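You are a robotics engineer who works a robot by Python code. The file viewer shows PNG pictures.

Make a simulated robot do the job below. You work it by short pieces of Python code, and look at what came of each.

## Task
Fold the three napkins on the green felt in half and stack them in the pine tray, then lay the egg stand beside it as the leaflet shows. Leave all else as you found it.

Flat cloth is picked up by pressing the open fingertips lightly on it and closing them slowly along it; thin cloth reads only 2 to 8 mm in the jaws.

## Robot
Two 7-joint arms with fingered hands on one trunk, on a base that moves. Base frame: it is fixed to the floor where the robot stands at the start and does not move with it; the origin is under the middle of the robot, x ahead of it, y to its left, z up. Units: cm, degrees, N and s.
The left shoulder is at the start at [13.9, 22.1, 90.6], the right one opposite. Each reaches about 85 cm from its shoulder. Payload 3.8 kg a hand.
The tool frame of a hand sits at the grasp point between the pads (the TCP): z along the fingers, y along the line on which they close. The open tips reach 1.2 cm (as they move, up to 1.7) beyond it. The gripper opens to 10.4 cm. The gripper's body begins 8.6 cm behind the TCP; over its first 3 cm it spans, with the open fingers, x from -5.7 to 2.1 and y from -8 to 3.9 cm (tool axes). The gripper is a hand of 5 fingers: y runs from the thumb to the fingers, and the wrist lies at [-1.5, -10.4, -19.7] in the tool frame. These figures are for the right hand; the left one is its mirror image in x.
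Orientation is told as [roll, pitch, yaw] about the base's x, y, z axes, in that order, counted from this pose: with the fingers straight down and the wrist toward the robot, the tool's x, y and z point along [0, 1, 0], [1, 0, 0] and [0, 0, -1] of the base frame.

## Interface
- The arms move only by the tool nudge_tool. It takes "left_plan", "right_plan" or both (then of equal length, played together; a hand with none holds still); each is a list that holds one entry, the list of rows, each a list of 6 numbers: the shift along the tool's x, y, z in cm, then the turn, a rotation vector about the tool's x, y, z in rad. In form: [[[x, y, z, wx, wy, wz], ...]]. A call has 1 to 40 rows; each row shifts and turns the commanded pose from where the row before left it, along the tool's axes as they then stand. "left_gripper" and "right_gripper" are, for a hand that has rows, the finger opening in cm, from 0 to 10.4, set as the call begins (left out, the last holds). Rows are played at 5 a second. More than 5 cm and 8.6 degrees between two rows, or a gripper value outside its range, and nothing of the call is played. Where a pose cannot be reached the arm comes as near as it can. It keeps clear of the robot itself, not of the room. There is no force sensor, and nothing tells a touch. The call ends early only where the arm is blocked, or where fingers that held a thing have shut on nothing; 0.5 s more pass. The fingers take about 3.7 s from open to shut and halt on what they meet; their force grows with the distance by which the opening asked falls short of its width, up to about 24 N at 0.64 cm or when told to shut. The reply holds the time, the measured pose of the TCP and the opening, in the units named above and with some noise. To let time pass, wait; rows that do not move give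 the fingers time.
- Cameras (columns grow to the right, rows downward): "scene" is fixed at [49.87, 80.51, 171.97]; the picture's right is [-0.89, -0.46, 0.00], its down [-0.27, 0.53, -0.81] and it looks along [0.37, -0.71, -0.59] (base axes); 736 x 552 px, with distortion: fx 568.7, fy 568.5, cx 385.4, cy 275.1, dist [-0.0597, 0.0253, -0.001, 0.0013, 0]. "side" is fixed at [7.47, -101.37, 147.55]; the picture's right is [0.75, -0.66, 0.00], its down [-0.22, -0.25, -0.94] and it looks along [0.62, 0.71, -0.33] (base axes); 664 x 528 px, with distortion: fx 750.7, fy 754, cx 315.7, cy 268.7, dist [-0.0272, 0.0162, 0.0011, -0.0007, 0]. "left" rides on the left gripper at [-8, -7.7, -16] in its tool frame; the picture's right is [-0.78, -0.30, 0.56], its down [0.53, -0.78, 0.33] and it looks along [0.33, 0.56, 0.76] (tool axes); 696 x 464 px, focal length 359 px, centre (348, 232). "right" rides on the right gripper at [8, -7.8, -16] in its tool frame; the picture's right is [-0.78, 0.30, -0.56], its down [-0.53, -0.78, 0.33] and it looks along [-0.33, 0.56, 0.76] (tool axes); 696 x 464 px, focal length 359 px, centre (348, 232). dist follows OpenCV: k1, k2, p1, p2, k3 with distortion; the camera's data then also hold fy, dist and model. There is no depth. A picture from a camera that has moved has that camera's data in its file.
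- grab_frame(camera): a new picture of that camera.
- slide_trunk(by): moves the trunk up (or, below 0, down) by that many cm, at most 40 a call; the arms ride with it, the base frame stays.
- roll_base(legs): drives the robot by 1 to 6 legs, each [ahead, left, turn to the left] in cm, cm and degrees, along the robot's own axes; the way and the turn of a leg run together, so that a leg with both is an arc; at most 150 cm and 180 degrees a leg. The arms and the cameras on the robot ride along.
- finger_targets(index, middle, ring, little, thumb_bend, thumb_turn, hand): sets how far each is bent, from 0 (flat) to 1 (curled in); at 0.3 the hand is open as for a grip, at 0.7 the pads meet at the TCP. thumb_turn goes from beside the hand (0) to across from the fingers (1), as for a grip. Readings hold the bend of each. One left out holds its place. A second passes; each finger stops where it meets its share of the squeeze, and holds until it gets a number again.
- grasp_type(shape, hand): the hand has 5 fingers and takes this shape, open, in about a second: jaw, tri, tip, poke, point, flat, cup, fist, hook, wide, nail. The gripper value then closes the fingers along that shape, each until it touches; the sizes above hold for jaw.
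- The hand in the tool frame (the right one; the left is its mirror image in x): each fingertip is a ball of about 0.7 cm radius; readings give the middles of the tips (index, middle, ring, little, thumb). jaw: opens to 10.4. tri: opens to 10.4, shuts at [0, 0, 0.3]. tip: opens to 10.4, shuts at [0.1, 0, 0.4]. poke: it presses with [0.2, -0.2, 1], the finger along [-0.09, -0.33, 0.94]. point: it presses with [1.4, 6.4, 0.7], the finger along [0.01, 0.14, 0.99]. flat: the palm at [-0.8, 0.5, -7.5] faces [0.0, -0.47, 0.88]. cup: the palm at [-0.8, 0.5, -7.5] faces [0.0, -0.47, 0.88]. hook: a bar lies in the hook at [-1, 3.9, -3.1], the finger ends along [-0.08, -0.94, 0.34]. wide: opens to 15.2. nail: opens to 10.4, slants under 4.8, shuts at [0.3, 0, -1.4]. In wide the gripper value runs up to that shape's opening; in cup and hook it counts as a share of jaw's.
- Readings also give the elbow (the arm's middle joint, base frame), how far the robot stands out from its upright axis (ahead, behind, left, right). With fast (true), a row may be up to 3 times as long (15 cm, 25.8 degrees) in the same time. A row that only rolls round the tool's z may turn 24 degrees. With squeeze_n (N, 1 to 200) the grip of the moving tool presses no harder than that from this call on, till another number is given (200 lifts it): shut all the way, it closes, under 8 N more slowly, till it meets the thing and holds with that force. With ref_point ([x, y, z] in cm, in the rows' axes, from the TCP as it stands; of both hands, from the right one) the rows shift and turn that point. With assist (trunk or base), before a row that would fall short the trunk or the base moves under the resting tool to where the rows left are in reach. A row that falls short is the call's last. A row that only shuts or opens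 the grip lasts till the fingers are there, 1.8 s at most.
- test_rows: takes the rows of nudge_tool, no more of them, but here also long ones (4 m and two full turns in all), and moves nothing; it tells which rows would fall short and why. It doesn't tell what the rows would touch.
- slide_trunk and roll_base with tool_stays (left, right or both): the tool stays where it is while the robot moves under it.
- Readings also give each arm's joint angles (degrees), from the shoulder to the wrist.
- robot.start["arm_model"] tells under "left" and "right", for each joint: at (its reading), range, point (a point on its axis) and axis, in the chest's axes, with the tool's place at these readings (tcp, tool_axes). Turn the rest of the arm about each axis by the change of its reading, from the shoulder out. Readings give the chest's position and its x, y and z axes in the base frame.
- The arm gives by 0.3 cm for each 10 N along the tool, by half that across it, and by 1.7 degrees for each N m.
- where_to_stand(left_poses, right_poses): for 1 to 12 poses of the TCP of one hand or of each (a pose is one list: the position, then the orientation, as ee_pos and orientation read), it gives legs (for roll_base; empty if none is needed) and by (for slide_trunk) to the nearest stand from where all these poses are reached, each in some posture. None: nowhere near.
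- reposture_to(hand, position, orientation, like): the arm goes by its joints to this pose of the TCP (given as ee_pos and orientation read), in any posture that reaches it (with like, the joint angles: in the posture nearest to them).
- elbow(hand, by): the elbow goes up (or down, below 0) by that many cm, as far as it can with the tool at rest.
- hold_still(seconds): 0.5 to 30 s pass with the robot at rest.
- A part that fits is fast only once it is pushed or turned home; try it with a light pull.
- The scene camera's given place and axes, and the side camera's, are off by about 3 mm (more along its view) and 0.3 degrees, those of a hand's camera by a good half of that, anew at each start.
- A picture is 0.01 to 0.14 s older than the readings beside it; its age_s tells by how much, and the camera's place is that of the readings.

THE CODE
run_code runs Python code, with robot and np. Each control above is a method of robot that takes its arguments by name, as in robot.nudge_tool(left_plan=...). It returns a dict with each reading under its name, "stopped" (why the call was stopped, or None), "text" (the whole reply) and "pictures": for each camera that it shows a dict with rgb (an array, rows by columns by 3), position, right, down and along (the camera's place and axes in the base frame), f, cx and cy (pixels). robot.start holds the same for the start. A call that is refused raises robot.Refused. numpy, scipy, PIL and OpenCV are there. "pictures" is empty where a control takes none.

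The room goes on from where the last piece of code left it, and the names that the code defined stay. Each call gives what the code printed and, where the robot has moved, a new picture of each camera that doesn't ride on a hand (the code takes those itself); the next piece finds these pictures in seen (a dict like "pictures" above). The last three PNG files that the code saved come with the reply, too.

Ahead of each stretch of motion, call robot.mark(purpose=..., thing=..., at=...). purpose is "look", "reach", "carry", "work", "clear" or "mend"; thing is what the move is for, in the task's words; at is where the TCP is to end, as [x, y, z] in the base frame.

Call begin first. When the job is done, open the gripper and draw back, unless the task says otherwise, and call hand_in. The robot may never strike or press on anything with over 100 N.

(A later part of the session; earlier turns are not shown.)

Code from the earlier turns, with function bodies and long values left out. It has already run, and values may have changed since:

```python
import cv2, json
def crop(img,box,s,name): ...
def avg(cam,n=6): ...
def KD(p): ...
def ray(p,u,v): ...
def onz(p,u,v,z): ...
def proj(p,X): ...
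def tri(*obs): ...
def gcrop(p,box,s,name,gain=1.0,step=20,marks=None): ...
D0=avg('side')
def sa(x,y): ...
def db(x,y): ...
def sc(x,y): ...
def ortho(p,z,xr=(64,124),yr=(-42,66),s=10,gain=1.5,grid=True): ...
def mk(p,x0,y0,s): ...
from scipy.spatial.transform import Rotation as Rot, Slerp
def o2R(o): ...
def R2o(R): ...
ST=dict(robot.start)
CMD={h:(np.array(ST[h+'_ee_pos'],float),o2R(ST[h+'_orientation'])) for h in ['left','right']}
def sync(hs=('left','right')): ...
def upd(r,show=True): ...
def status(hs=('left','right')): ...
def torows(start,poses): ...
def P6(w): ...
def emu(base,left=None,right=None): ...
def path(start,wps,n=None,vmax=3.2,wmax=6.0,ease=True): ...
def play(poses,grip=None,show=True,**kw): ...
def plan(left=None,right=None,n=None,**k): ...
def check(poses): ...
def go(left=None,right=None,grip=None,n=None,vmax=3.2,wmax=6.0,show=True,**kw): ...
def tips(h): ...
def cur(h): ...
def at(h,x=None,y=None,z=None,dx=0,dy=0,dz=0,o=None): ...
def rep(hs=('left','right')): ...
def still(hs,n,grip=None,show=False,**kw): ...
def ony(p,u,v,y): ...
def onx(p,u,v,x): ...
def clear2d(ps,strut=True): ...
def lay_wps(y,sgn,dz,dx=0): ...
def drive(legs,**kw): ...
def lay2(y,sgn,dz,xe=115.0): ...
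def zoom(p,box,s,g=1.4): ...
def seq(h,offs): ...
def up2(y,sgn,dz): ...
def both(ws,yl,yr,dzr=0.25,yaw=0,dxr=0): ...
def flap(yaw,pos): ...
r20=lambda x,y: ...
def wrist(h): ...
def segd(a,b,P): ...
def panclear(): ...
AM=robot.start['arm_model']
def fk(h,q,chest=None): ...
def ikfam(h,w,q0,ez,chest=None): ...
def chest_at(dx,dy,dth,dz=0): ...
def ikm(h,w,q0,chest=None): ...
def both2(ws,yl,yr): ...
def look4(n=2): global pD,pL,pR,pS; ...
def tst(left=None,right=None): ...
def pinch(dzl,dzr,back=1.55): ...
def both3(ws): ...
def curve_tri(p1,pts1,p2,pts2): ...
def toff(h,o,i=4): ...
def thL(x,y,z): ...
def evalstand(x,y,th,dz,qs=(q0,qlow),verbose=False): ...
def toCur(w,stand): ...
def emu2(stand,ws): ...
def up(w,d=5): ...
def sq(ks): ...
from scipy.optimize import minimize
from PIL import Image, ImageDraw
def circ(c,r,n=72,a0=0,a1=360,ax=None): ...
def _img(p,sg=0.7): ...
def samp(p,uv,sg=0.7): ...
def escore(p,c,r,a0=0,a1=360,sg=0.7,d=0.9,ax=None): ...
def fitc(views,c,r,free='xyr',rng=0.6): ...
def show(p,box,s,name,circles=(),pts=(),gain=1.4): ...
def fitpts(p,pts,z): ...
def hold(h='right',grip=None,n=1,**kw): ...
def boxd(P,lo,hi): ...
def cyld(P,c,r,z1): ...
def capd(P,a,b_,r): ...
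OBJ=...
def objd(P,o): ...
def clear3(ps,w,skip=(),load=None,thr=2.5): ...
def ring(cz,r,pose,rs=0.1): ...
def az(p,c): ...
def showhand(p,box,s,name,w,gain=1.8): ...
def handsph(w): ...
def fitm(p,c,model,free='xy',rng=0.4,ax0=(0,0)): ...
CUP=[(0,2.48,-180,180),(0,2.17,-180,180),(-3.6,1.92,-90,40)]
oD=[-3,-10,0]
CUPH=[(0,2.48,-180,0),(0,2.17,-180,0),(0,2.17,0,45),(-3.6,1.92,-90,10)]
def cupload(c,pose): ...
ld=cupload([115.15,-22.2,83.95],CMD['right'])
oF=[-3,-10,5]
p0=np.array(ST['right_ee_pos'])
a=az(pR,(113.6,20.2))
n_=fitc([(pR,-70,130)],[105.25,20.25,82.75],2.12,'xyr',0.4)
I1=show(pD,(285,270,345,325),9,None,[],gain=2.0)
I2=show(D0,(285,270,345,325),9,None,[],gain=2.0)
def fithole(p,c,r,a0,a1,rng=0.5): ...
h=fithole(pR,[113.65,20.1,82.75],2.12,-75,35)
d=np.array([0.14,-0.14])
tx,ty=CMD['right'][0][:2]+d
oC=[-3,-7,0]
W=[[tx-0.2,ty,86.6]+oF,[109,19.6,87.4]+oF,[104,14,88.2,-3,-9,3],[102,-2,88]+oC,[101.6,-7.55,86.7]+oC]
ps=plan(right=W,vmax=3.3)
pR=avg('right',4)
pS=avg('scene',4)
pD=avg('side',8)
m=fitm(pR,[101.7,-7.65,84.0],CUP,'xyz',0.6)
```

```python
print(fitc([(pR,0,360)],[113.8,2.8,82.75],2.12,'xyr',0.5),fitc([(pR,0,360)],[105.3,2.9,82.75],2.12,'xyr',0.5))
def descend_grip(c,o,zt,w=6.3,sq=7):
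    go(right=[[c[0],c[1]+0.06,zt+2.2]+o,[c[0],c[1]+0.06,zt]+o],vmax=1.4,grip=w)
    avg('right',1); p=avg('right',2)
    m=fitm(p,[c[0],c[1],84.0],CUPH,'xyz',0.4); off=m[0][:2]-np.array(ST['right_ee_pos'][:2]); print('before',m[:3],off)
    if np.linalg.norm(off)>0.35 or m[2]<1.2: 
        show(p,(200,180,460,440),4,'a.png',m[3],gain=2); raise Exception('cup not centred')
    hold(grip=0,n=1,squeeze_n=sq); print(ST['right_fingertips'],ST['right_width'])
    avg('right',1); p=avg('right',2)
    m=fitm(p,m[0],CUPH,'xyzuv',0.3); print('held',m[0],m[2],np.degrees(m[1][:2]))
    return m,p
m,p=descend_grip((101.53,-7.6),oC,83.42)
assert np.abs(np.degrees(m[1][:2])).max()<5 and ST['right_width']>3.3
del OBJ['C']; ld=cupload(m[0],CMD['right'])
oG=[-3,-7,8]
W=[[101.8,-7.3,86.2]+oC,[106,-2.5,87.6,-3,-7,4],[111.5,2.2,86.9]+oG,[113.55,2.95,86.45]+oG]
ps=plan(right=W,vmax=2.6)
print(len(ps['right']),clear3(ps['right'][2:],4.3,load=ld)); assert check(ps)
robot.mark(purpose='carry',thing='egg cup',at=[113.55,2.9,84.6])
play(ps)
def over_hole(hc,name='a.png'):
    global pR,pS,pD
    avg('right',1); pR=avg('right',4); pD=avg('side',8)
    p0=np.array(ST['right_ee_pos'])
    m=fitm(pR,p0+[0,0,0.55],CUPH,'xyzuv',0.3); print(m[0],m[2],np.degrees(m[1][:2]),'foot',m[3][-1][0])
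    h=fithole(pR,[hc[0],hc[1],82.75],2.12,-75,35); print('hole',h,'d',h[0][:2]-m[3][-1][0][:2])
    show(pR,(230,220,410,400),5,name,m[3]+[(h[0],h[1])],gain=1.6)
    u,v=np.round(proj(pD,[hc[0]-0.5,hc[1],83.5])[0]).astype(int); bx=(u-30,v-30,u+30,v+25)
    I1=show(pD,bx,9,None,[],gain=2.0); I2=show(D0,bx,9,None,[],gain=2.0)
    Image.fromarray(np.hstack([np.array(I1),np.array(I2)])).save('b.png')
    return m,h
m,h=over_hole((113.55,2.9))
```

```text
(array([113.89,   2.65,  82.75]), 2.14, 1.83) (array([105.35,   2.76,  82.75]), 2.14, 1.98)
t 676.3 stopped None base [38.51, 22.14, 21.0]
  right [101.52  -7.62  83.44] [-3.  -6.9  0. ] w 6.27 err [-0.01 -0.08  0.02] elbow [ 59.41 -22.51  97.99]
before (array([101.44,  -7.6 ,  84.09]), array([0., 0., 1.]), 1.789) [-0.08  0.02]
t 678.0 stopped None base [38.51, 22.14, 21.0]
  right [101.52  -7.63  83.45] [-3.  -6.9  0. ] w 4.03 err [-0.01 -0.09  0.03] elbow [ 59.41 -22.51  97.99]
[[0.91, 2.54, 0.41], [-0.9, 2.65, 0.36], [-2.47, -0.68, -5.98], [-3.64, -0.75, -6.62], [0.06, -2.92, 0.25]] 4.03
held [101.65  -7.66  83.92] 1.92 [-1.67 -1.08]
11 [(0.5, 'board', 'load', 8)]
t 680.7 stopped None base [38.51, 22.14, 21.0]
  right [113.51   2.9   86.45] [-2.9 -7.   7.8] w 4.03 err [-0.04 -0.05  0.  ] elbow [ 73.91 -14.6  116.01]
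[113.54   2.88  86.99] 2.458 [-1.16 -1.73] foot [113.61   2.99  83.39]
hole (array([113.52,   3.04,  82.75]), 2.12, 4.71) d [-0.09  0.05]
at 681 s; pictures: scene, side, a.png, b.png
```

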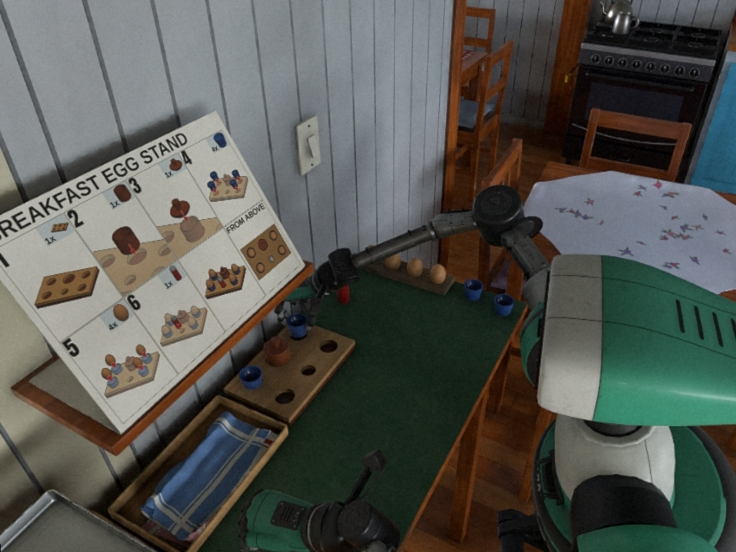

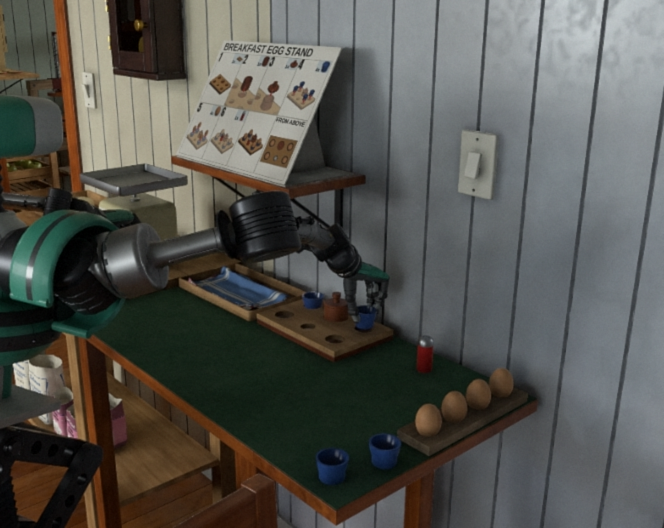

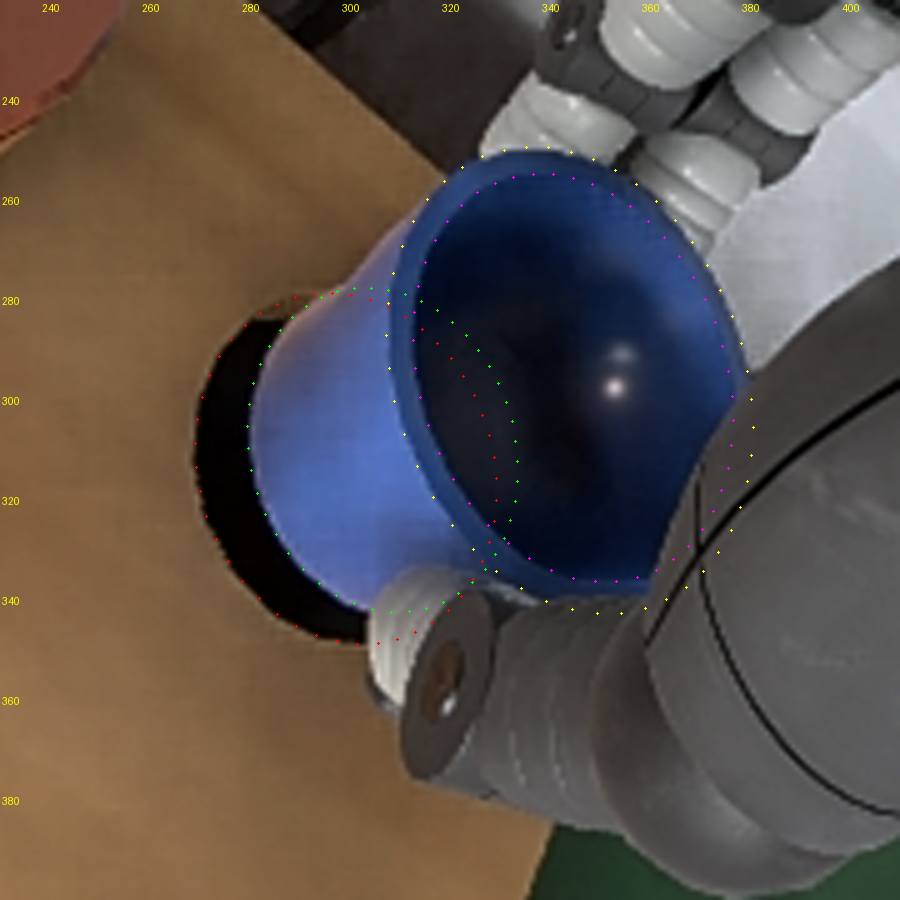

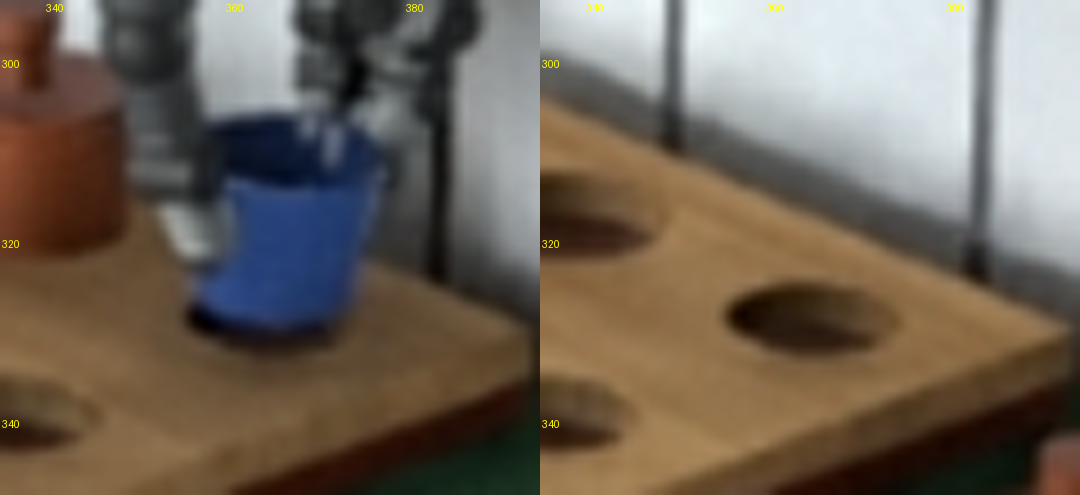

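```python
def insert_cup(d,o,zseat,key):
    tx,ty=CMD['right'][0][:2]+d
    go(right=[[tx,ty,zseat+1.5]+o,[tx,ty,zseat+0.65]+o],vmax=0.55)
    e=ST['right_ee_pos'][2]-(zseat+0.65); print(ST['right_fingertips'])
    assert e<0.13,'blocked'
    go(right=[[tx,ty,zseat]+o],n=3)
    robot.mark(purpose='clear',thing='egg cup',at=[tx,ty,zseat+2.2])
    go(right=[[tx,ty,zseat+0.2]+o],n=4,grip=6.0)
    OBJ[key]=[('cyl',tuple(h[0][:2]),2.48,85.15)]
    return tx,ty
tx,ty=insert_cup(np.array([-0.08,0.05]),oG,84.6,'cFR')
oB=[-3,-7,0]
W=[[tx-0.1,ty,86.9]+oG,[108.5,-1,88.8,-3,-7,6],[93,-19,90.5,-3,-7,2],[84.3,-31,88.6]+oB,[83.0,-32.4,86.7]+oB]
ps=plan(right=W,vmax=3.5)
print(len(ps['right']),clear3(ps['right'],6.2)); assert check(ps)
robot.mark(purpose='reach',thing='egg cup',at=[83.0,-32.4,83.4])
play(ps,grip=6.3)
avg('right',1); pR=avg('right',4); pS=avg('scene',4); pD=avg('side',8)
print(ST['right_joint angles'])
m=fitm(pR,[83.0,-32.4,84.0],CUP,'xyz',0.8); print(m[:3])
show(pR,(0,0,696,464),2,'a.png',m[3],gain=1.5)
show(pD,(285,270,405,355),8,'b.png',gain=2)
```

```text
t 682.0 stopped None base [38.51, 22.14, 21.0]
  right [113.46   2.94  85.24] [-2.9 -7.   7.8] w 4.03 err [-0.01 -0.06 -0.01] elbow [ 74.22 -14.4  115.68]
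[[0.91, 2.54, 0.41], [-0.9, 2.65, 0.36], [-2.61, -0.45, -6.55], [-3.69, -0.45, -7.02], [0.06, -2.92, 0.25]]
t 683.0 stopped None base [38.51, 22.14, 21.0]
  right [113.41   2.89  84.59] [-3.  -7.   7.7] w 4.03 err [-0.06 -0.11 -0.01] elbow [ 74.3  -14.41 115.5 ]
t 684.9 stopped None base [38.51, 22.14, 21.0]
  right [113.42   2.93  84.79] [-2.9 -7.   7.8] w 5.93 err [-0.05 -0.07 -0.01] elbow [ 74.33 -14.39 115.61]
21 [(0.51, 'cFR', 'thumb', 0), (0.75, 'board', 'thumb', 0), (1.62, 'B', 'thumb', 20)]
t 689.5 stopped None base [38.51, 22.14, 21.0]
  right [ 82.95 -32.47  86.79] [-3.2 -7.2  0.1] w 6.19 err [-0.05 -0.07  0.09] elbow [ 46.11 -17.    89.09]
[-24.7, 30.8, 83.8, 108.6, 68.0, -81.6, -26.1]
(array([ 83.14, -32.55,  83.96]), array([0., 0., 1.]), 3.57)
at 690 s; pictures: scene, side, a.png, b.png
```

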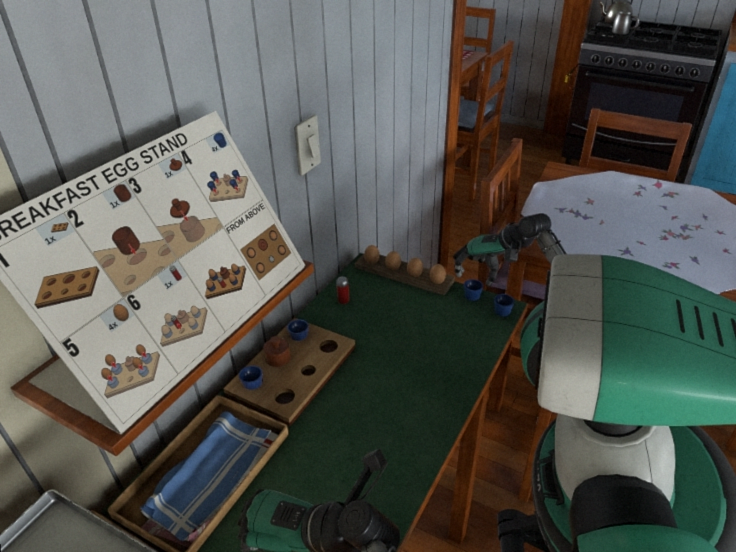

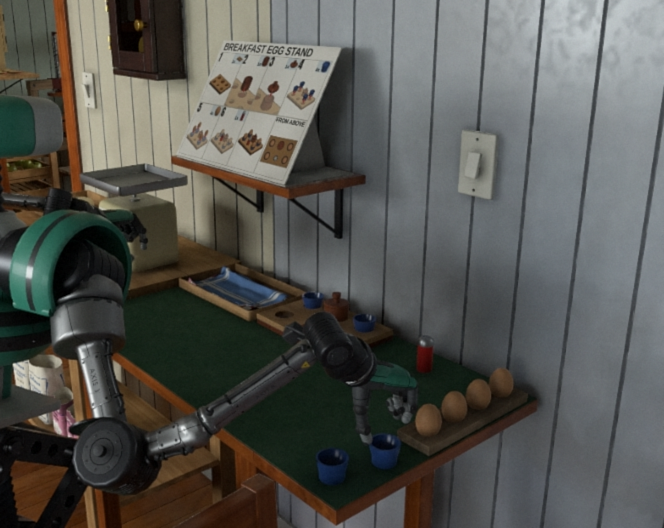

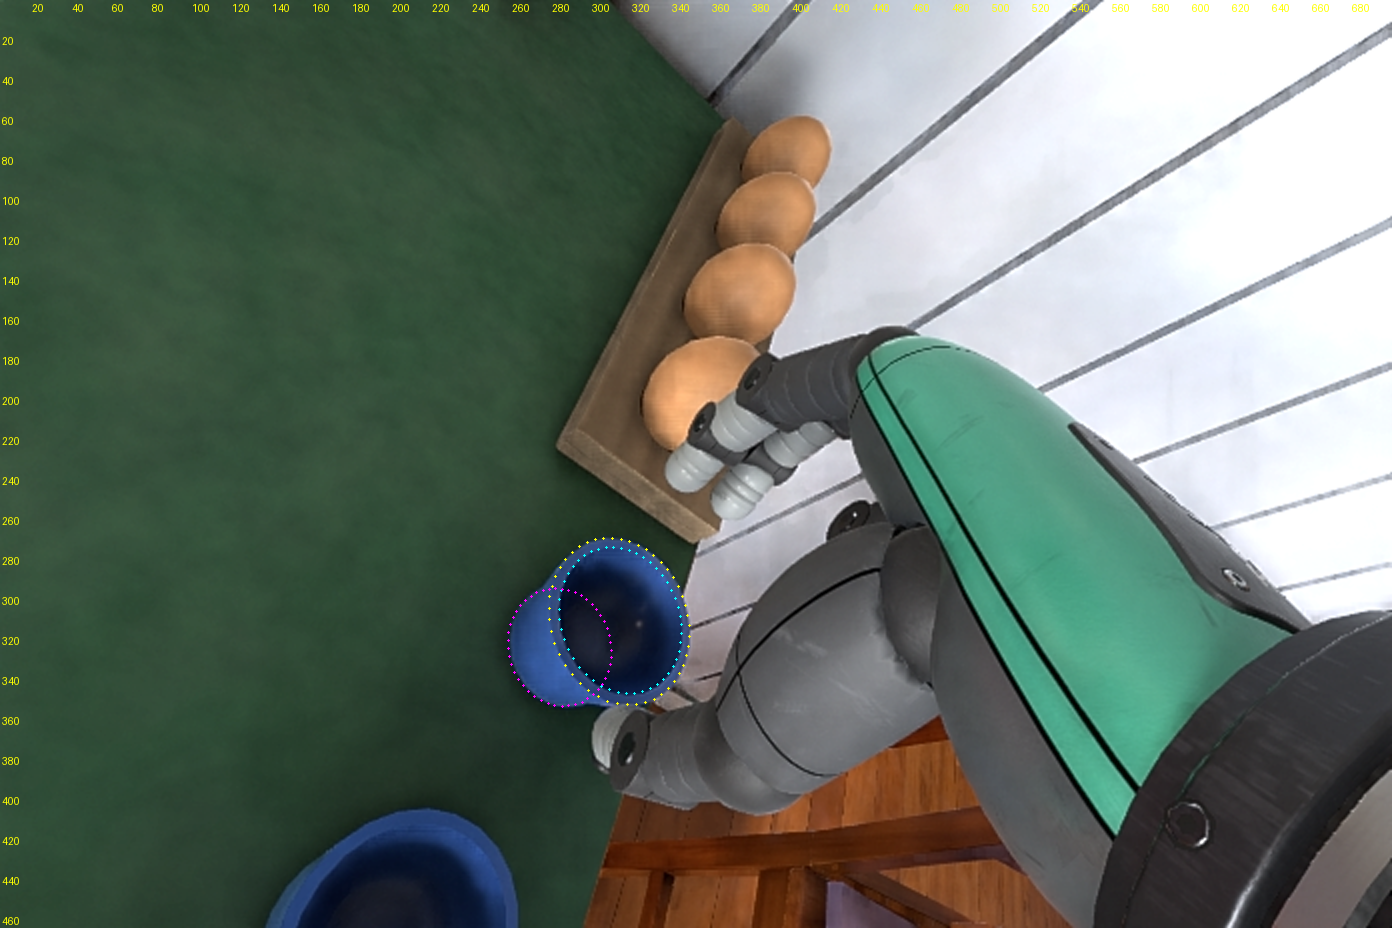

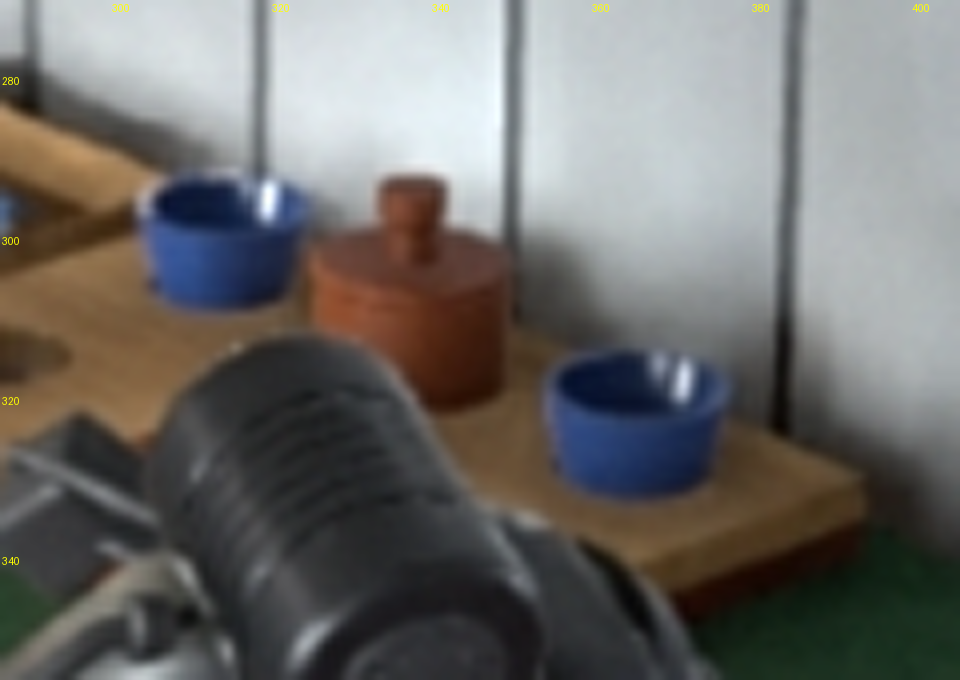

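```python
m,p=descend_grip((83.14,-32.53),oB,83.36)
assert np.abs(np.degrees(m[1][:2])).max()<5 and ST['right_width']>3.3
del OBJ['B']; ld=cupload(m[0],CMD['right'])
oN=[-3,-7,10]
W=[[83.3,-31.8,86.0]+oB,[87,-20,88.8,-3,-7,2],[97,8,88.8,-3,-7,8],[103.3,18.4,87.1]+oN,[105.2,20.15,86.45]+oN]
ps=plan(right=W,vmax=3.4)
print(len(ps['right']),clear3(ps['right'][2:],4.3,load=ld)); assert check(ps)
robot.mark(purpose='carry',thing='egg cup',at=[105.2,20.15,84.6])
play(ps)
m,h=over_hole((105.25,20.15))
```

```text
t 690.9 stopped None base [38.51, 22.14, 21.0]
  right [ 83.07 -32.53  83.37] [-3.2 -7.2  0.1] w 6.19 err [-0.07 -0.06  0.01] elbow [ 45.6 -15.9  88. ]
before (array([ 83.13, -32.55,  83.96]), array([0., 0., 1.]), 2.011) [ 0.06 -0.02]
t 692.6 stopped None base [38.51, 22.14, 21.0]
  right [ 83.09 -32.54  83.41] [-3.2 -7.2  0.1] w 3.95 err [-0.05 -0.07  0.05] elbow [ 45.59 -15.88  88.12]
[[0.85, 2.58, 0.41], [-0.91, 2.73, 0.38], [-2.62, -0.71, -6.05], [-3.56, -0.64, -6.56], [-0.09, -2.96, 0.35]] 3.95
held [ 83.28 -32.69  83.78] 2.168 [-2.22 -0.58]
25 [(0.42, 'board', 'load', 22), (2.17, 'felt', 'load', 0), (2.5, 'cFL', 'finger', 22)]
t 698.2 stopped None base [38.51, 22.14, 21.0]
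  right [105.22  20.15  86.46] [-2.9 -6.9 10.1] w 3.76 err [0.02 0.   0.01] elbow [75.1  -7.7  92.79]
[105.33  19.99  86.88] 2.589 [-1.22 -0.39] foot [105.41  20.01  83.28]
hole (array([105.42,  19.83,  82.75]), 2.12, 4.55) d [ 0.01 -0.18]
at 698 s; pictures: scene, side, a.png, b.png
```

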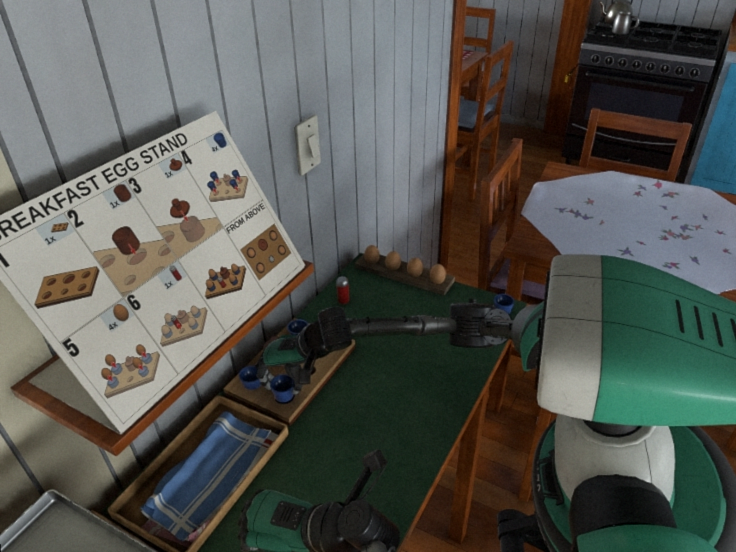

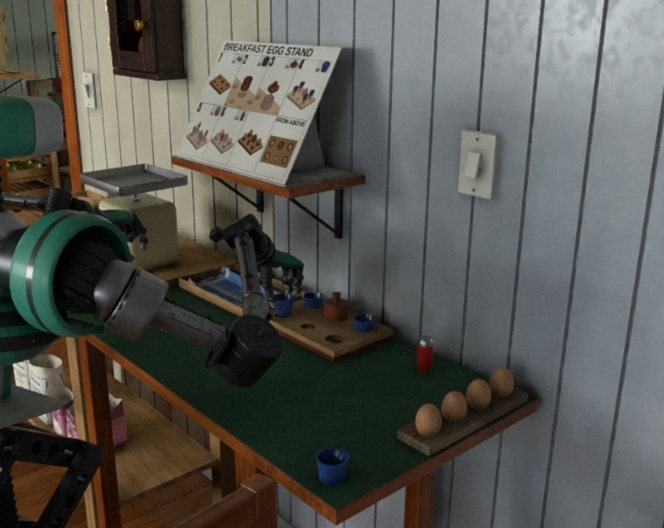

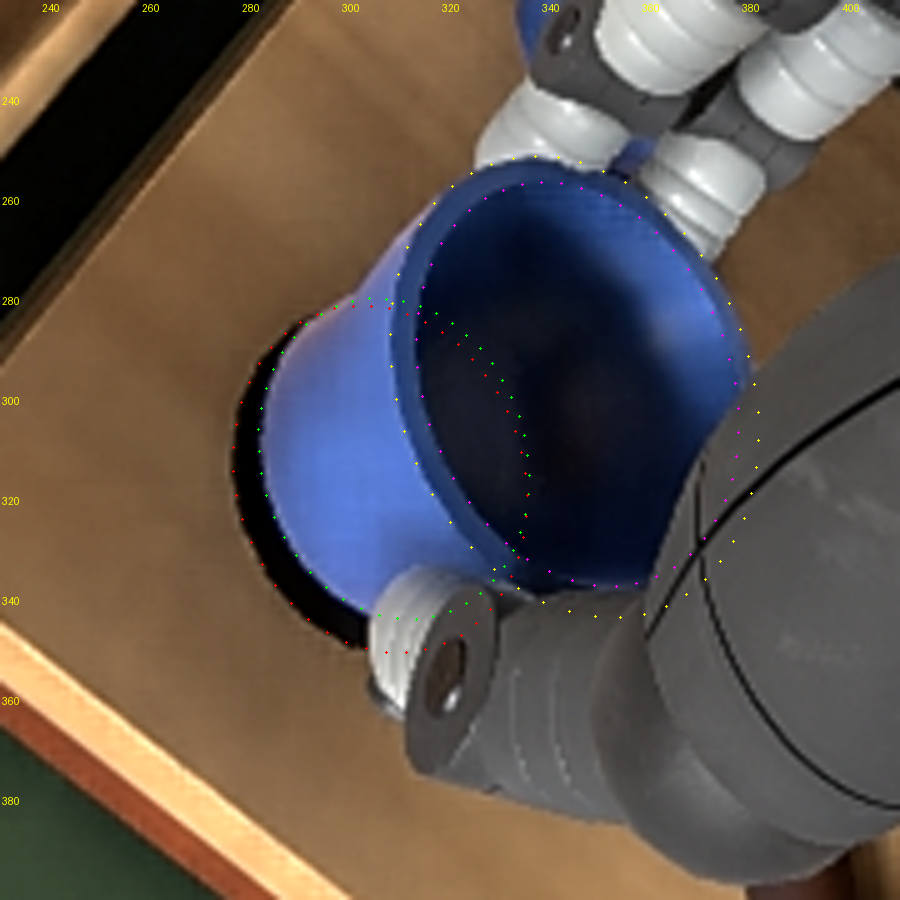

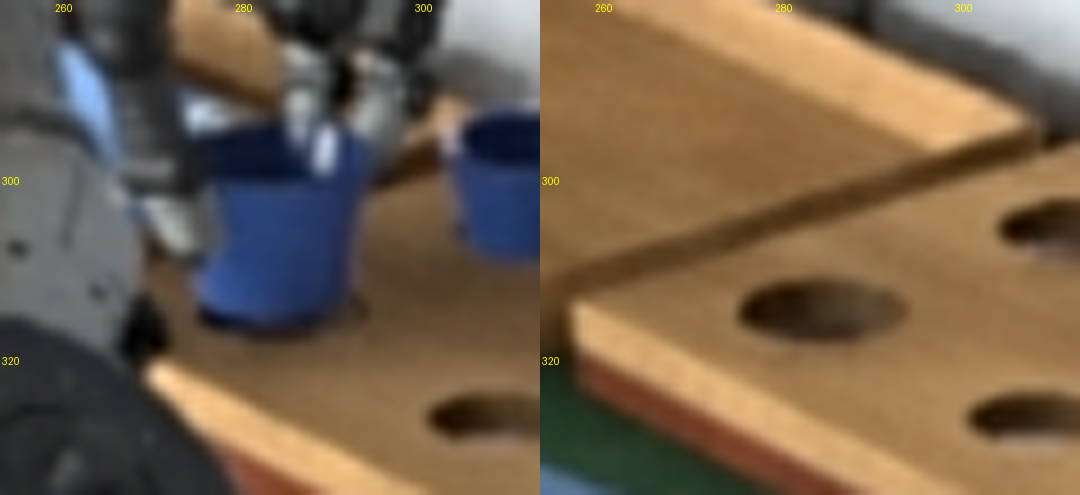

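```python
def simelbow(q,poses,wq=None):
    q=np.array(q,float); Es=[]; lo,hi=np.array(AM['right']['range']).T
    for p,R in poses:
        for it in range(4):
            a,B,E=fk('right',q); e=np.r_[p-a,30*Rot.from_matrix(R@B.T).as_rotvec()]
            J=np.zeros((6,7))
            for i in range(7):
                dq=q.copy(); dq[i]+=0.1; a2,B2,_=fk('right',dq); J[:,i]=np.r_[a2-a,30*Rot.from_matrix(B2@B.T).as_rotvec()]/0.1
            q=np.clip(q+J.T@np.linalg.solve(J@J.T+1e-5*np.eye(6),e),lo,hi)
        Es.append(fk('right',q)[2])
    return q,np.array(Es)
q,Es=simelbow([-24.7,30.8,83.8,108.6,68.0,-81.6,-26.1],ps['right'])
print(np.round(q),ST['right_joint angles']); print(np.round(Es[::3]),np.round(Es[-1]))
q,Es=simelbow(ST['right_joint angles'],ps['right'][::-1]); print(np.round(Es[::3]))
print(ST['chest position'],ST['trunk travel left (down, up)'])
```

```text
[ 55.  46. -36. 107.  28. -84.  45.] [53.3, 44.0, -32.6, 106.7, 26.8, -85.0, 42.9]
[[ 46. -16.  88.]
 [ 46. -17.  89.]
 [ 47. -17.  89.]
 [ 49. -18.  89.]
 [ 54. -19.  91.]
 [ 62. -21.  96.]
 [ 71. -16.  97.]
 [ 74. -10.  94.]
 [ 75.  -8.  94.]] [75. -8. 94.]
[[ 75.  -8.  93.]
 [ 74.  -9.  93.]
 [ 71. -16.  96.]
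 [ 62. -22.  99.]
 [ 54. -21.  92.]
 [ 48. -19.  90.]
 [ 46. -18.  90.]
 [ 45. -17.  90.]
 [ 45. -17.  89.]]
[41.48, 23.61, 108.8] [-16.5, 29.1]
at 698 s; pictures: none, as the robot has not moved
```

```python
tx,ty=insert_cup(np.array([0.08,-0.17]),oN,84.62,'cNL')
oA=[-3,-7,2]
W=[[tx-0.1,ty,86.9]+oN,[101.5,15,88.8,-3,-7,9],[87,-9,90.5,-3,-7,5],[75.5,-28,88.6]+oA,[74.1,-30.15,86.7]+oA]
ps=plan(right=W,vmax=3.5)
print(len(ps['right']),clear3(ps['right'],6.2)); assert check(ps)
q,Es=simelbow(ST['right_joint angles'],ps['right']); print(np.round(q),np.round(Es[::4]).tolist(),np.round(Es[-1]))
robot.mark(purpose='reach',thing='egg cup',at=[74.1,-30.15,83.4])
play(ps,grip=6.3)
avg('right',1); pR=avg('right',4); pS=avg('scene',4); pD=avg('side',8)
print(ST['right_joint angles'])
m=fitm(pR,[74.1,-30.15,84.0],CUP,'xyz',0.8); print(m[:3])
show(pR,(0,0,696,464),2,'a.png',m[3],gain=1.5)
show(pD,(255,270,405,355),7,'b.png',gain=2)
```

```text
t 699.5 stopped None base [38.51, 22.14, 21.0]
  right [105.22  19.96  85.24] [-2.9 -6.9 10.1] w 3.76 err [-0.06 -0.02 -0.03] elbow [74.69 -7.89 92.39]
[[0.86, 2.56, 0.49], [-1.01, 2.78, 0.4], [-2.51, -0.43, -6.5], [-3.7, -0.59, -7.06], [-0.09, -2.96, 0.35]]
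t 700.6 stopped None base [38.51, 22.14, 21.0]
  right [105.24  19.93  84.71] [-2.9 -7.  10.1] w 3.72 err [-0.04 -0.05  0.09] elbow [74.5  -8.   92.29]
t 702.4 stopped None base [38.51, 22.14, 21.0]
  right [105.21  19.99  84.81] [-2.9 -7.  10.1] w 6.19 err [-0.07  0.01 -0.01] elbow [74.6  -8.   92.32]
25 [(0.57, 'cNL', 'thumb', 0), (0.72, 'board', 'thumb', 0), (1.03, 'cFL', 'finger', 0), (1.57, 'A', 'thumb', 24)]
[-27.  17.  93. 119.  75. -88. -33.] [[75.0, -8.0, 92.0], [74.0, -11.0, 94.0], [64.0, -22.0, 100.0], [52.0, -19.0, 90.0], [44.0, -15.0, 87.0], [41.0, -13.0, 87.0], [41.0, -12.0, 87.0]] [ 41. -12.  87.]
t 707.8 stopped None base [38.51, 22.14, 21.0]
  right [ 74.01 -30.09  86.76] [-2.9 -7.   2. ] w 6.54 err [-0.09  0.06  0.06] elbow [ 40.6  -12.52  87.4 ]
[-27.6, 17.0, 93.6, 119.5, 75.4, -88.0, -32.5]
(array([ 74.13, -30.19,  83.91]), array([0., 0., 1.]), 3.461)
at 708 s; pictures: scene, side, a.png, b.png
```

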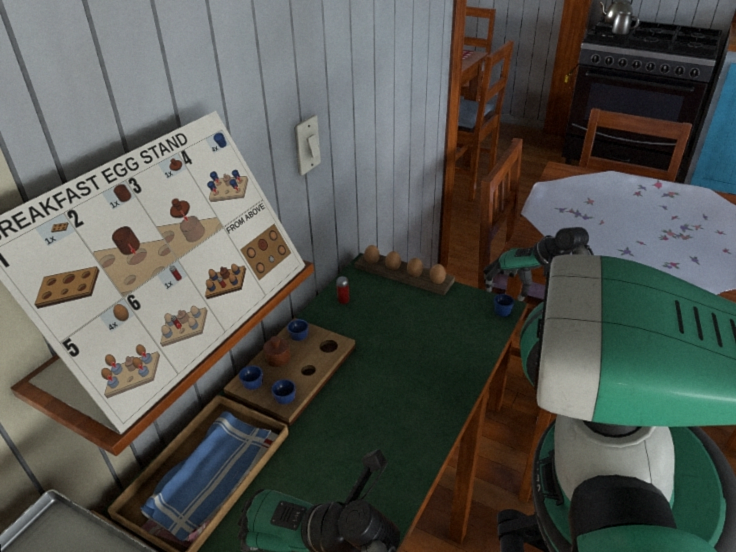

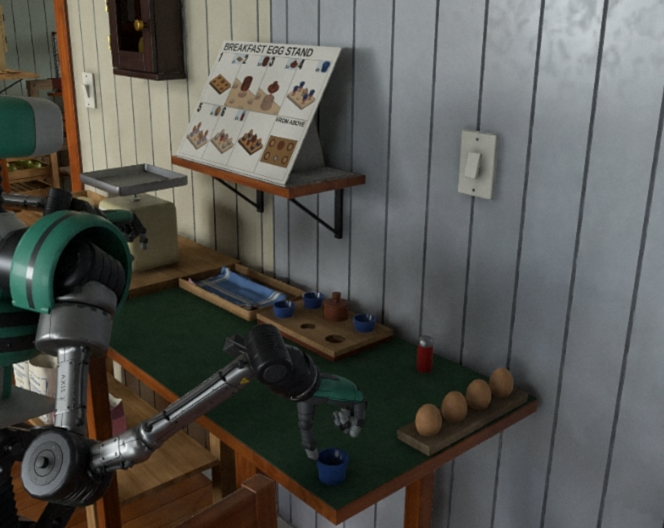

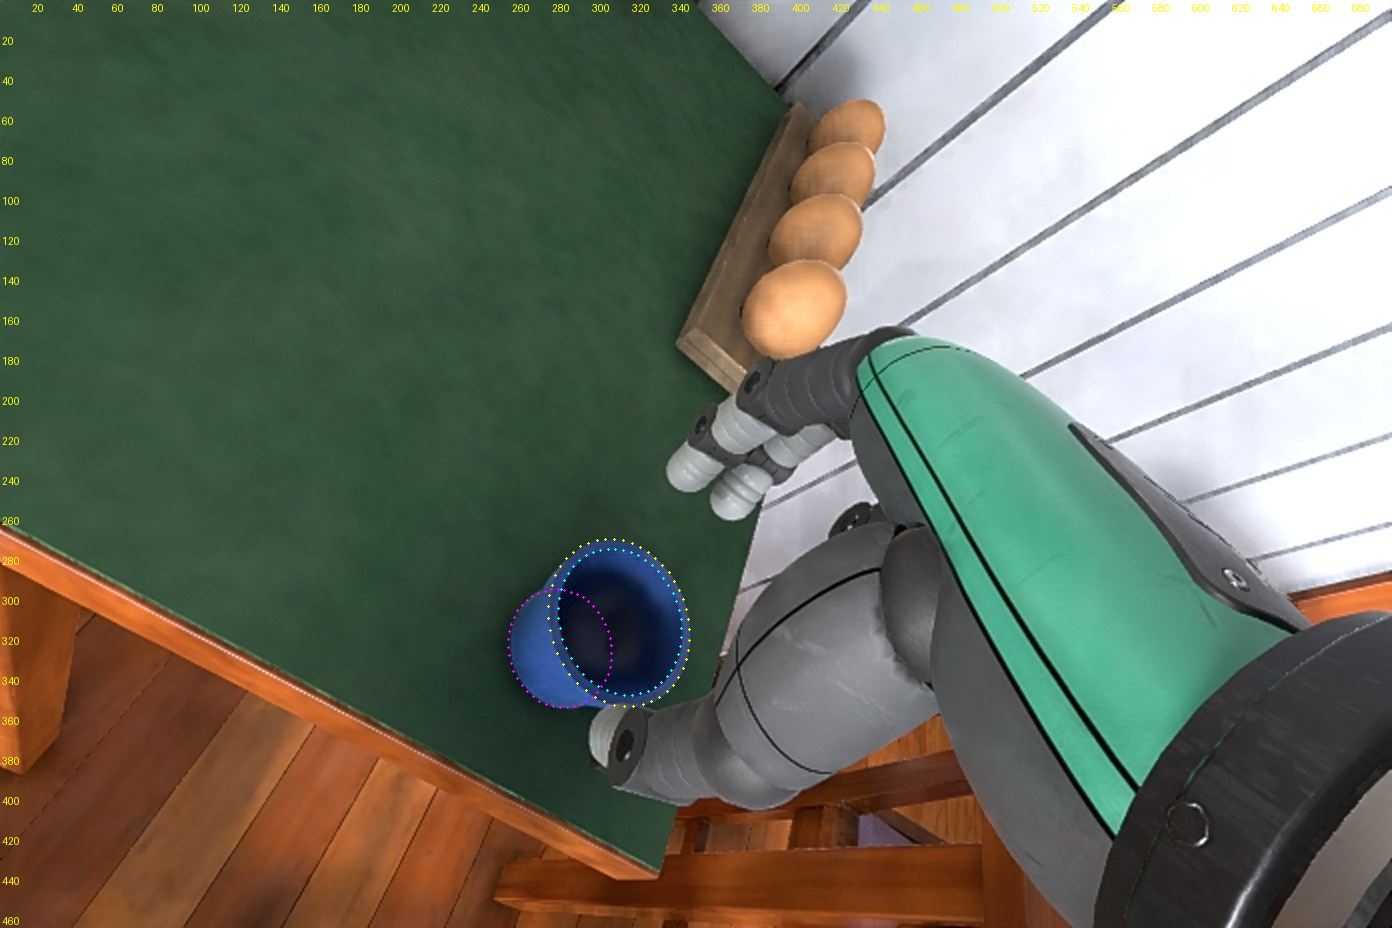

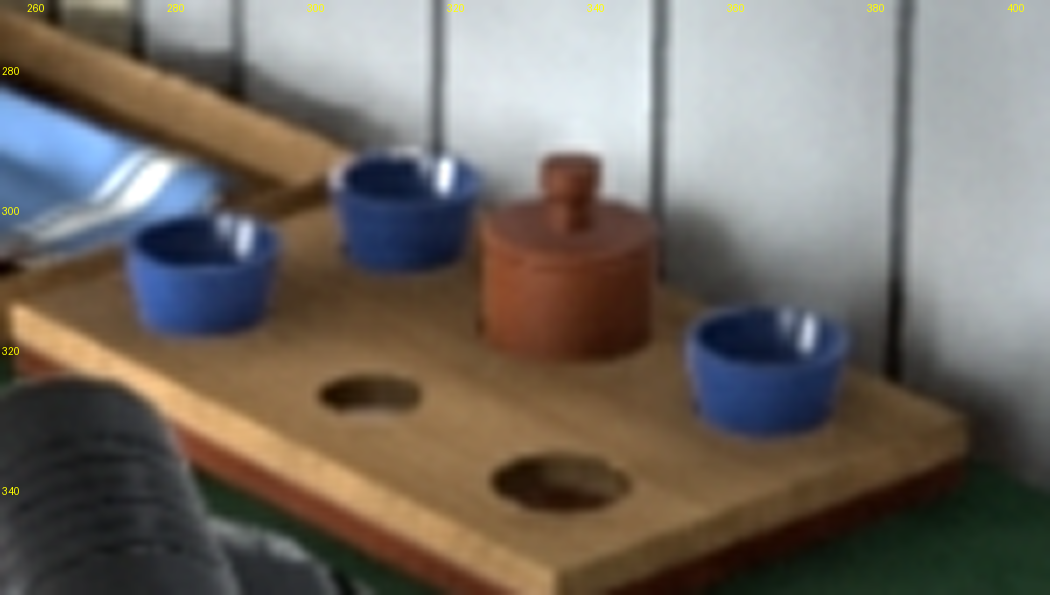

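```python
pEggA=pR
m,p=descend_grip((74.17,-30.3),oA,83.32)
assert np.abs(np.degrees(m[1][:2])).max()<5 and ST['right_width']>3.3
del OBJ['A']; ld=cupload(m[0],CMD['right'])
oM=[-3,-7,6]
W=[[74.5,-29.7,85.9]+oA,[81,-23,88.6,-3,-7,3],[95,-8,88.6,-3,-7,5],[103.4,1.2,87.1]+oM,[105.2,2.85,86.45]+oM]
ps=plan(right=W,vmax=3.4)
print(len(ps['right']),clear3(ps['right'][2:],4.3,load=ld)); assert check(ps)
q,Es=simelbow(ST['right_joint angles'],ps['right']); print(np.round(q),np.round(Es[::3]).tolist(),np.round(Es[-1]))
assert all(e[2]>90 or e[0]<60 for e in Es)
robot.mark(purpose='carry',thing='egg cup',at=[105.2,2.85,84.6])
play(ps)
m,h=over_hole((105.3,2.8))
```

```text
t 709.2 stopped None base [38.51, 22.14, 21.0]
  right [ 74.12 -30.26  83.35] [-2.9 -6.9  2. ] w 6.54 err [-0.05 -0.02  0.03] elbow [ 40.3 -11.1  86.4]
before (array([ 74.12, -30.2 ,  83.89]), array([0., 0., 1.]), 1.974) [0.   0.06]
t 711.5 stopped None base [38.51, 22.14, 21.0]
  right [ 74.13 -30.26  83.35] [-2.9 -6.9  2. ] w 3.95 err [-0.04 -0.02  0.03] elbow [ 40.3 -11.1  86.4]
[[0.9, 2.39, 0.45], [-0.89, 2.55, 0.33], [-2.39, -0.75, -6.01], [-3.58, -0.83, -6.49], [-0.01, -3.09, 0.3]] 3.95
held [ 74.12 -30.26  83.77] 2.114 [-1.49 -0.57]
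21 [(0.45, 'board', 'load', 18), (2.31, 'felt', 'load', 0)]
[ 25.  71.  -7. 112.  45. -69.  40.] [[40.0, -11.0, 86.0], [41.0, -13.0, 87.0], [44.0, -15.0, 87.0], [48.0, -17.0, 88.0], [54.0, -19.0, 91.0], [61.0, -21.0, 95.0], [67.0, -20.0, 100.0]] [ 68. -19.  99.]
t 716.2 stopped None base [38.51, 22.14, 21.0]
  right [105.14   2.83  86.48] [-2.8 -7.1  6. ] w 3.91 err [-0.06 -0.02  0.03] elbow [ 67.3  -19.2   97.81]
[105.     2.85  86.92] 2.425 [-1.81 -1.77] foot [105.11   2.96  83.32]
hole (array([105.24,   2.86,  82.75]), 2.12, 4.98) d [ 0.13 -0.1 ]
at 716 s; pictures: scene, side, a.png, b.png
```

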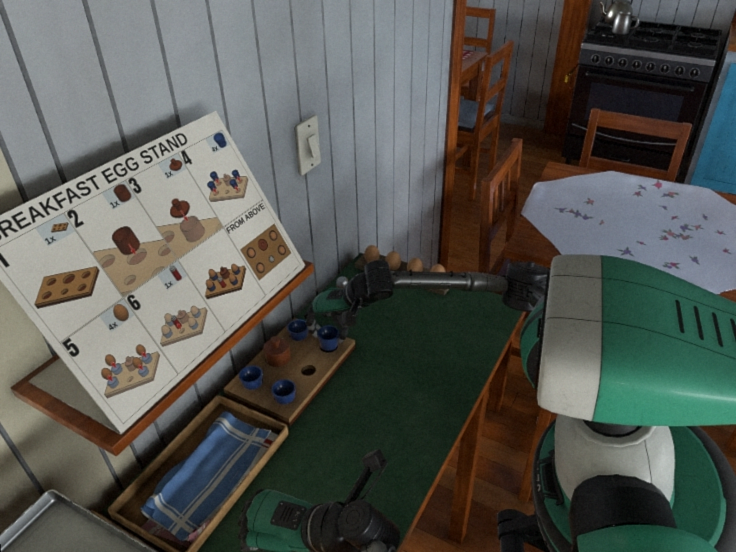

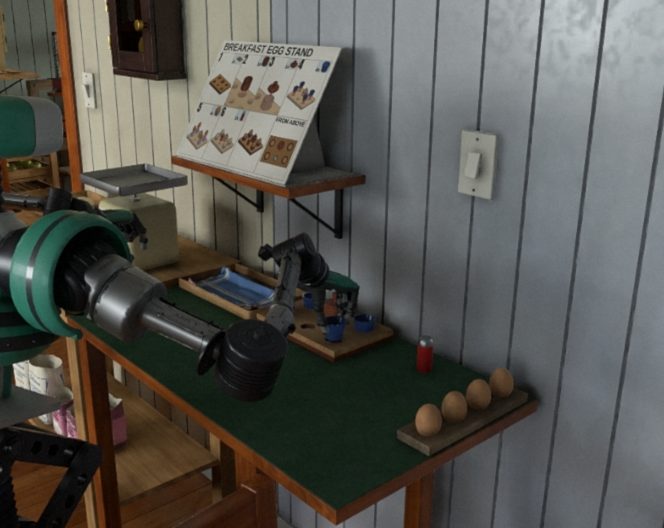

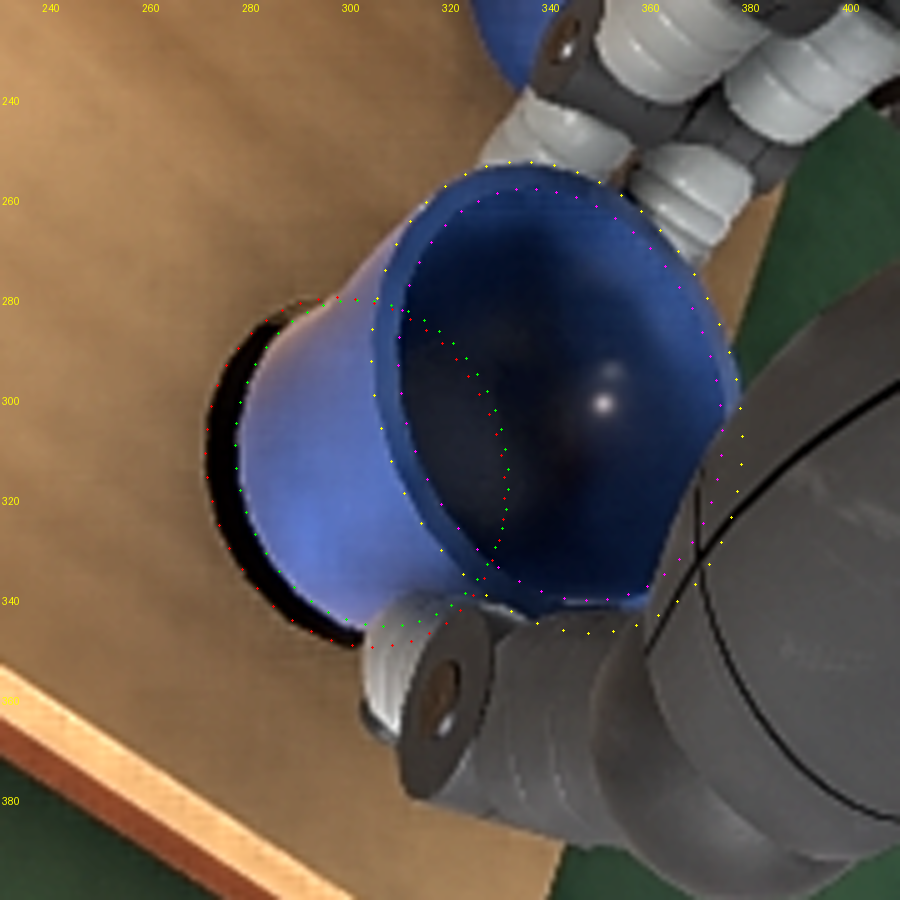

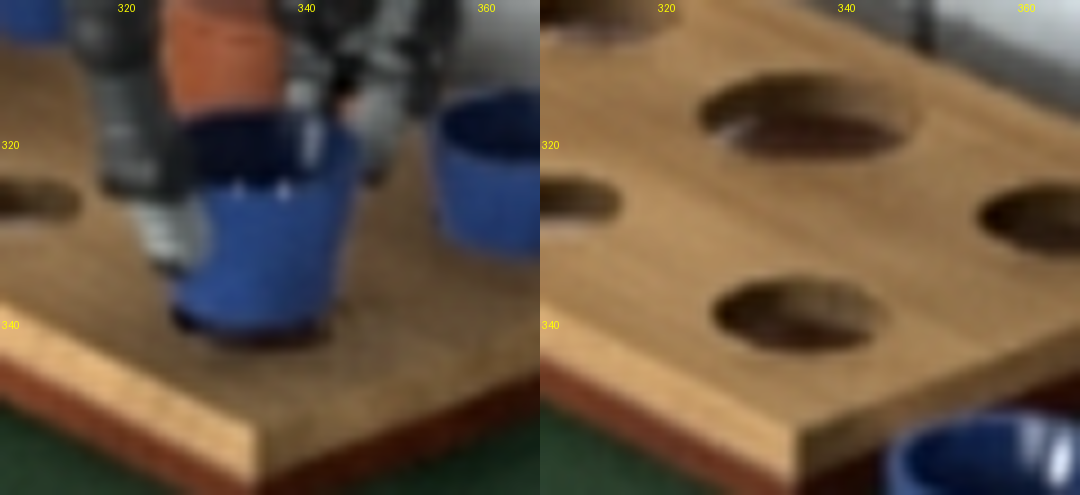

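```python
tx,ty=insert_cup(np.array([0.14,-0.1]),oM,84.65,'cNR')
pD=avg('side',10); pS=avg('scene',10)
def eggpts(c,R,up,dn,ax=(0,0,1),n=24,m=40):
    t=np.linspace(-np.pi/2,np.pi/2,n); z=np.where(t>0,up,dn)*np.sin(t); r=R*np.cos(t)
    ax=np.array(ax,float); ax/=np.linalg.norm(ax)
    return np.vstack([circ(np.array(c)+ax*zi,max(ri,1e-3),m,ax=ax) for zi,ri in zip(z,r)])
def eggsil(p,c,R,up,dn,ax=(0,0,1),k=72):
    uv=proj(p,eggpts(c,R,up,dn,ax)); hull=cv2.convexHull(uv.astype(np.float32))[:,0].astype(float)
    hull=np.vstack([hull,hull[:1]]); s=np.r_[0,np.cumsum(np.linalg.norm(np.diff(hull,axis=0),axis=1))]; t=np.linspace(0,s[-1],k,endpoint=False)
    P=np.c_[np.interp(t,s,hull[:,0]),np.interp(t,s,hull[:,1])]
    tg=np.roll(P,-1,0)-np.roll(P,1,0); nr=np.c_[tg[:,1],-tg[:,0]]; nr/=np.linalg.norm(nr,axis=1)[:,None]; nr*=np.sign(((P-P.mean(0))*nr).sum(1))[:,None]
    return P,nr
def eggscore(p,c,R,up,dn,ax=(0,0,1),sg=0.7):
    P,nr=eggsil(p,c,R,up,dn,ax); i,o=samp(p,P-nr,sg),samp(p,P+nr,sg)
    f=lambda v:v[:,0]-0.6*v[:,2]-0.2*v[:,1]
    return np.mean(np.sqrt(np.maximum(f(i)-f(o),0)+0.05))
def fitegg(ps_,c,dims,free='xyz',rng=0.6):
    x0=dict(x=c[0],y=c[1],z=c[2],R=dims[0],U=dims[1],D=dims[2],u=0,v=0)
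    def un(v):
        d=dict(x0); d.update(zip(free,v)); return [d['x'],d['y'],d['z']],d['R'],d['U'],d['D'],(d['u']/3,d['v']/3,1)
    f=lambda v,sg:-sum(eggscore(p,*un(v),sg) for p in ps_)
    g=[[x0[k]+(dx if k=='x' else dy if k=='y' else 0) for k in free] for dx in np.arange(-rng,rng+.01,.2) for dy in np.arange(-rng,rng+.01,.2)]
    v=np.array(min(g,key=lambda v:f(v,1.5)))
    for sg in (1.5,0.7):
        v=minimize(f,v,args=(sg,),method='Nelder-Mead',options=dict(xatol=5e-3,fatol=1e-4,initial_simplex=np.vstack([v]+[v+0.12*e for e in np.eye(len(v))]))).x
    return un(v),round(float(-f(v,0.7)),2)
def showegg(p,box,s,name,es,circles=(),gain=1.4):
    I=show(p,box,s,None,circles,gain=gain); D=ImageDraw.Draw(I)
    for e in es:
        for u,v in (eggsil(p,*e)[0]-box[:2]+0.5)*s-0.5: D.ellipse([u-1,v-1,u+1,v+1],fill='cyan')
    I.save(name)
EG=[]
for x in (93.1,99.8,106.4,113.0):
    e,sc=fitegg([pS,pD],[x,-32.6,83.5],(2.2,3.2,2.5),'xyzRUD',0.4); EG.append(e); print(np.round(e[0],2),np.round(e[1:4],2),sc)
showegg(pD,(390,355,540,460),7,'a.png',EG)
e,sc=fitegg([pEggA],[93.4,-32.6,83.7],EG[0][1:4],'xyz',0.6); print(np.round(e[0],2),sc)
showegg(pEggA,(330,30,470,200),6,'b.png',[e])
```

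```text
t 717.5 stopped None base [38.51, 22.14, 21.0]
  right [105.23   2.77  85.3 ] [-2.7 -7.2  6. ] w 3.91 err [-0.11  0.02 -0.  ] elbow [ 67.11 -19.11  97.41]
[[0.9, 2.39, 0.45], [-0.79, 2.36, 0.28], [-2.43, -0.5, -6.39], [-3.68, -0.55, -6.97], [0.17, -3.08, 0.32]]
t 718.5 stopped None base [38.51, 22.14, 21.0]
  right [105.25   2.73  84.68] [-2.8 -7.2  6. ] w 3.91 err [-0.09 -0.02  0.03] elbow [ 66.99 -19.1   97.19]
t 720.5 stopped None base [38.51, 22.14, 21.0]
  right [105.3    2.75  84.92] [-2.7 -7.2  6. ] w 6.08 err [-0.04  0.    0.07] elbow [ 67.11 -19.1   97.19]
[ 93.21 -32.01  83.06] [2.16 3.21 2.65] 1.55
[ 99.64 -32.29  83.36] [2.13 3.04 1.47] 1.87
[106.3  -32.38  83.38] [2.13 2.99 1.45] 1.8
[112.89 -32.6   83.55] [2.07 2.77 2.62] 1.77
[ 94.6  -33.54  82.76] 0.98
at 721 s; pictures: scene, side, a.png, b.png
```

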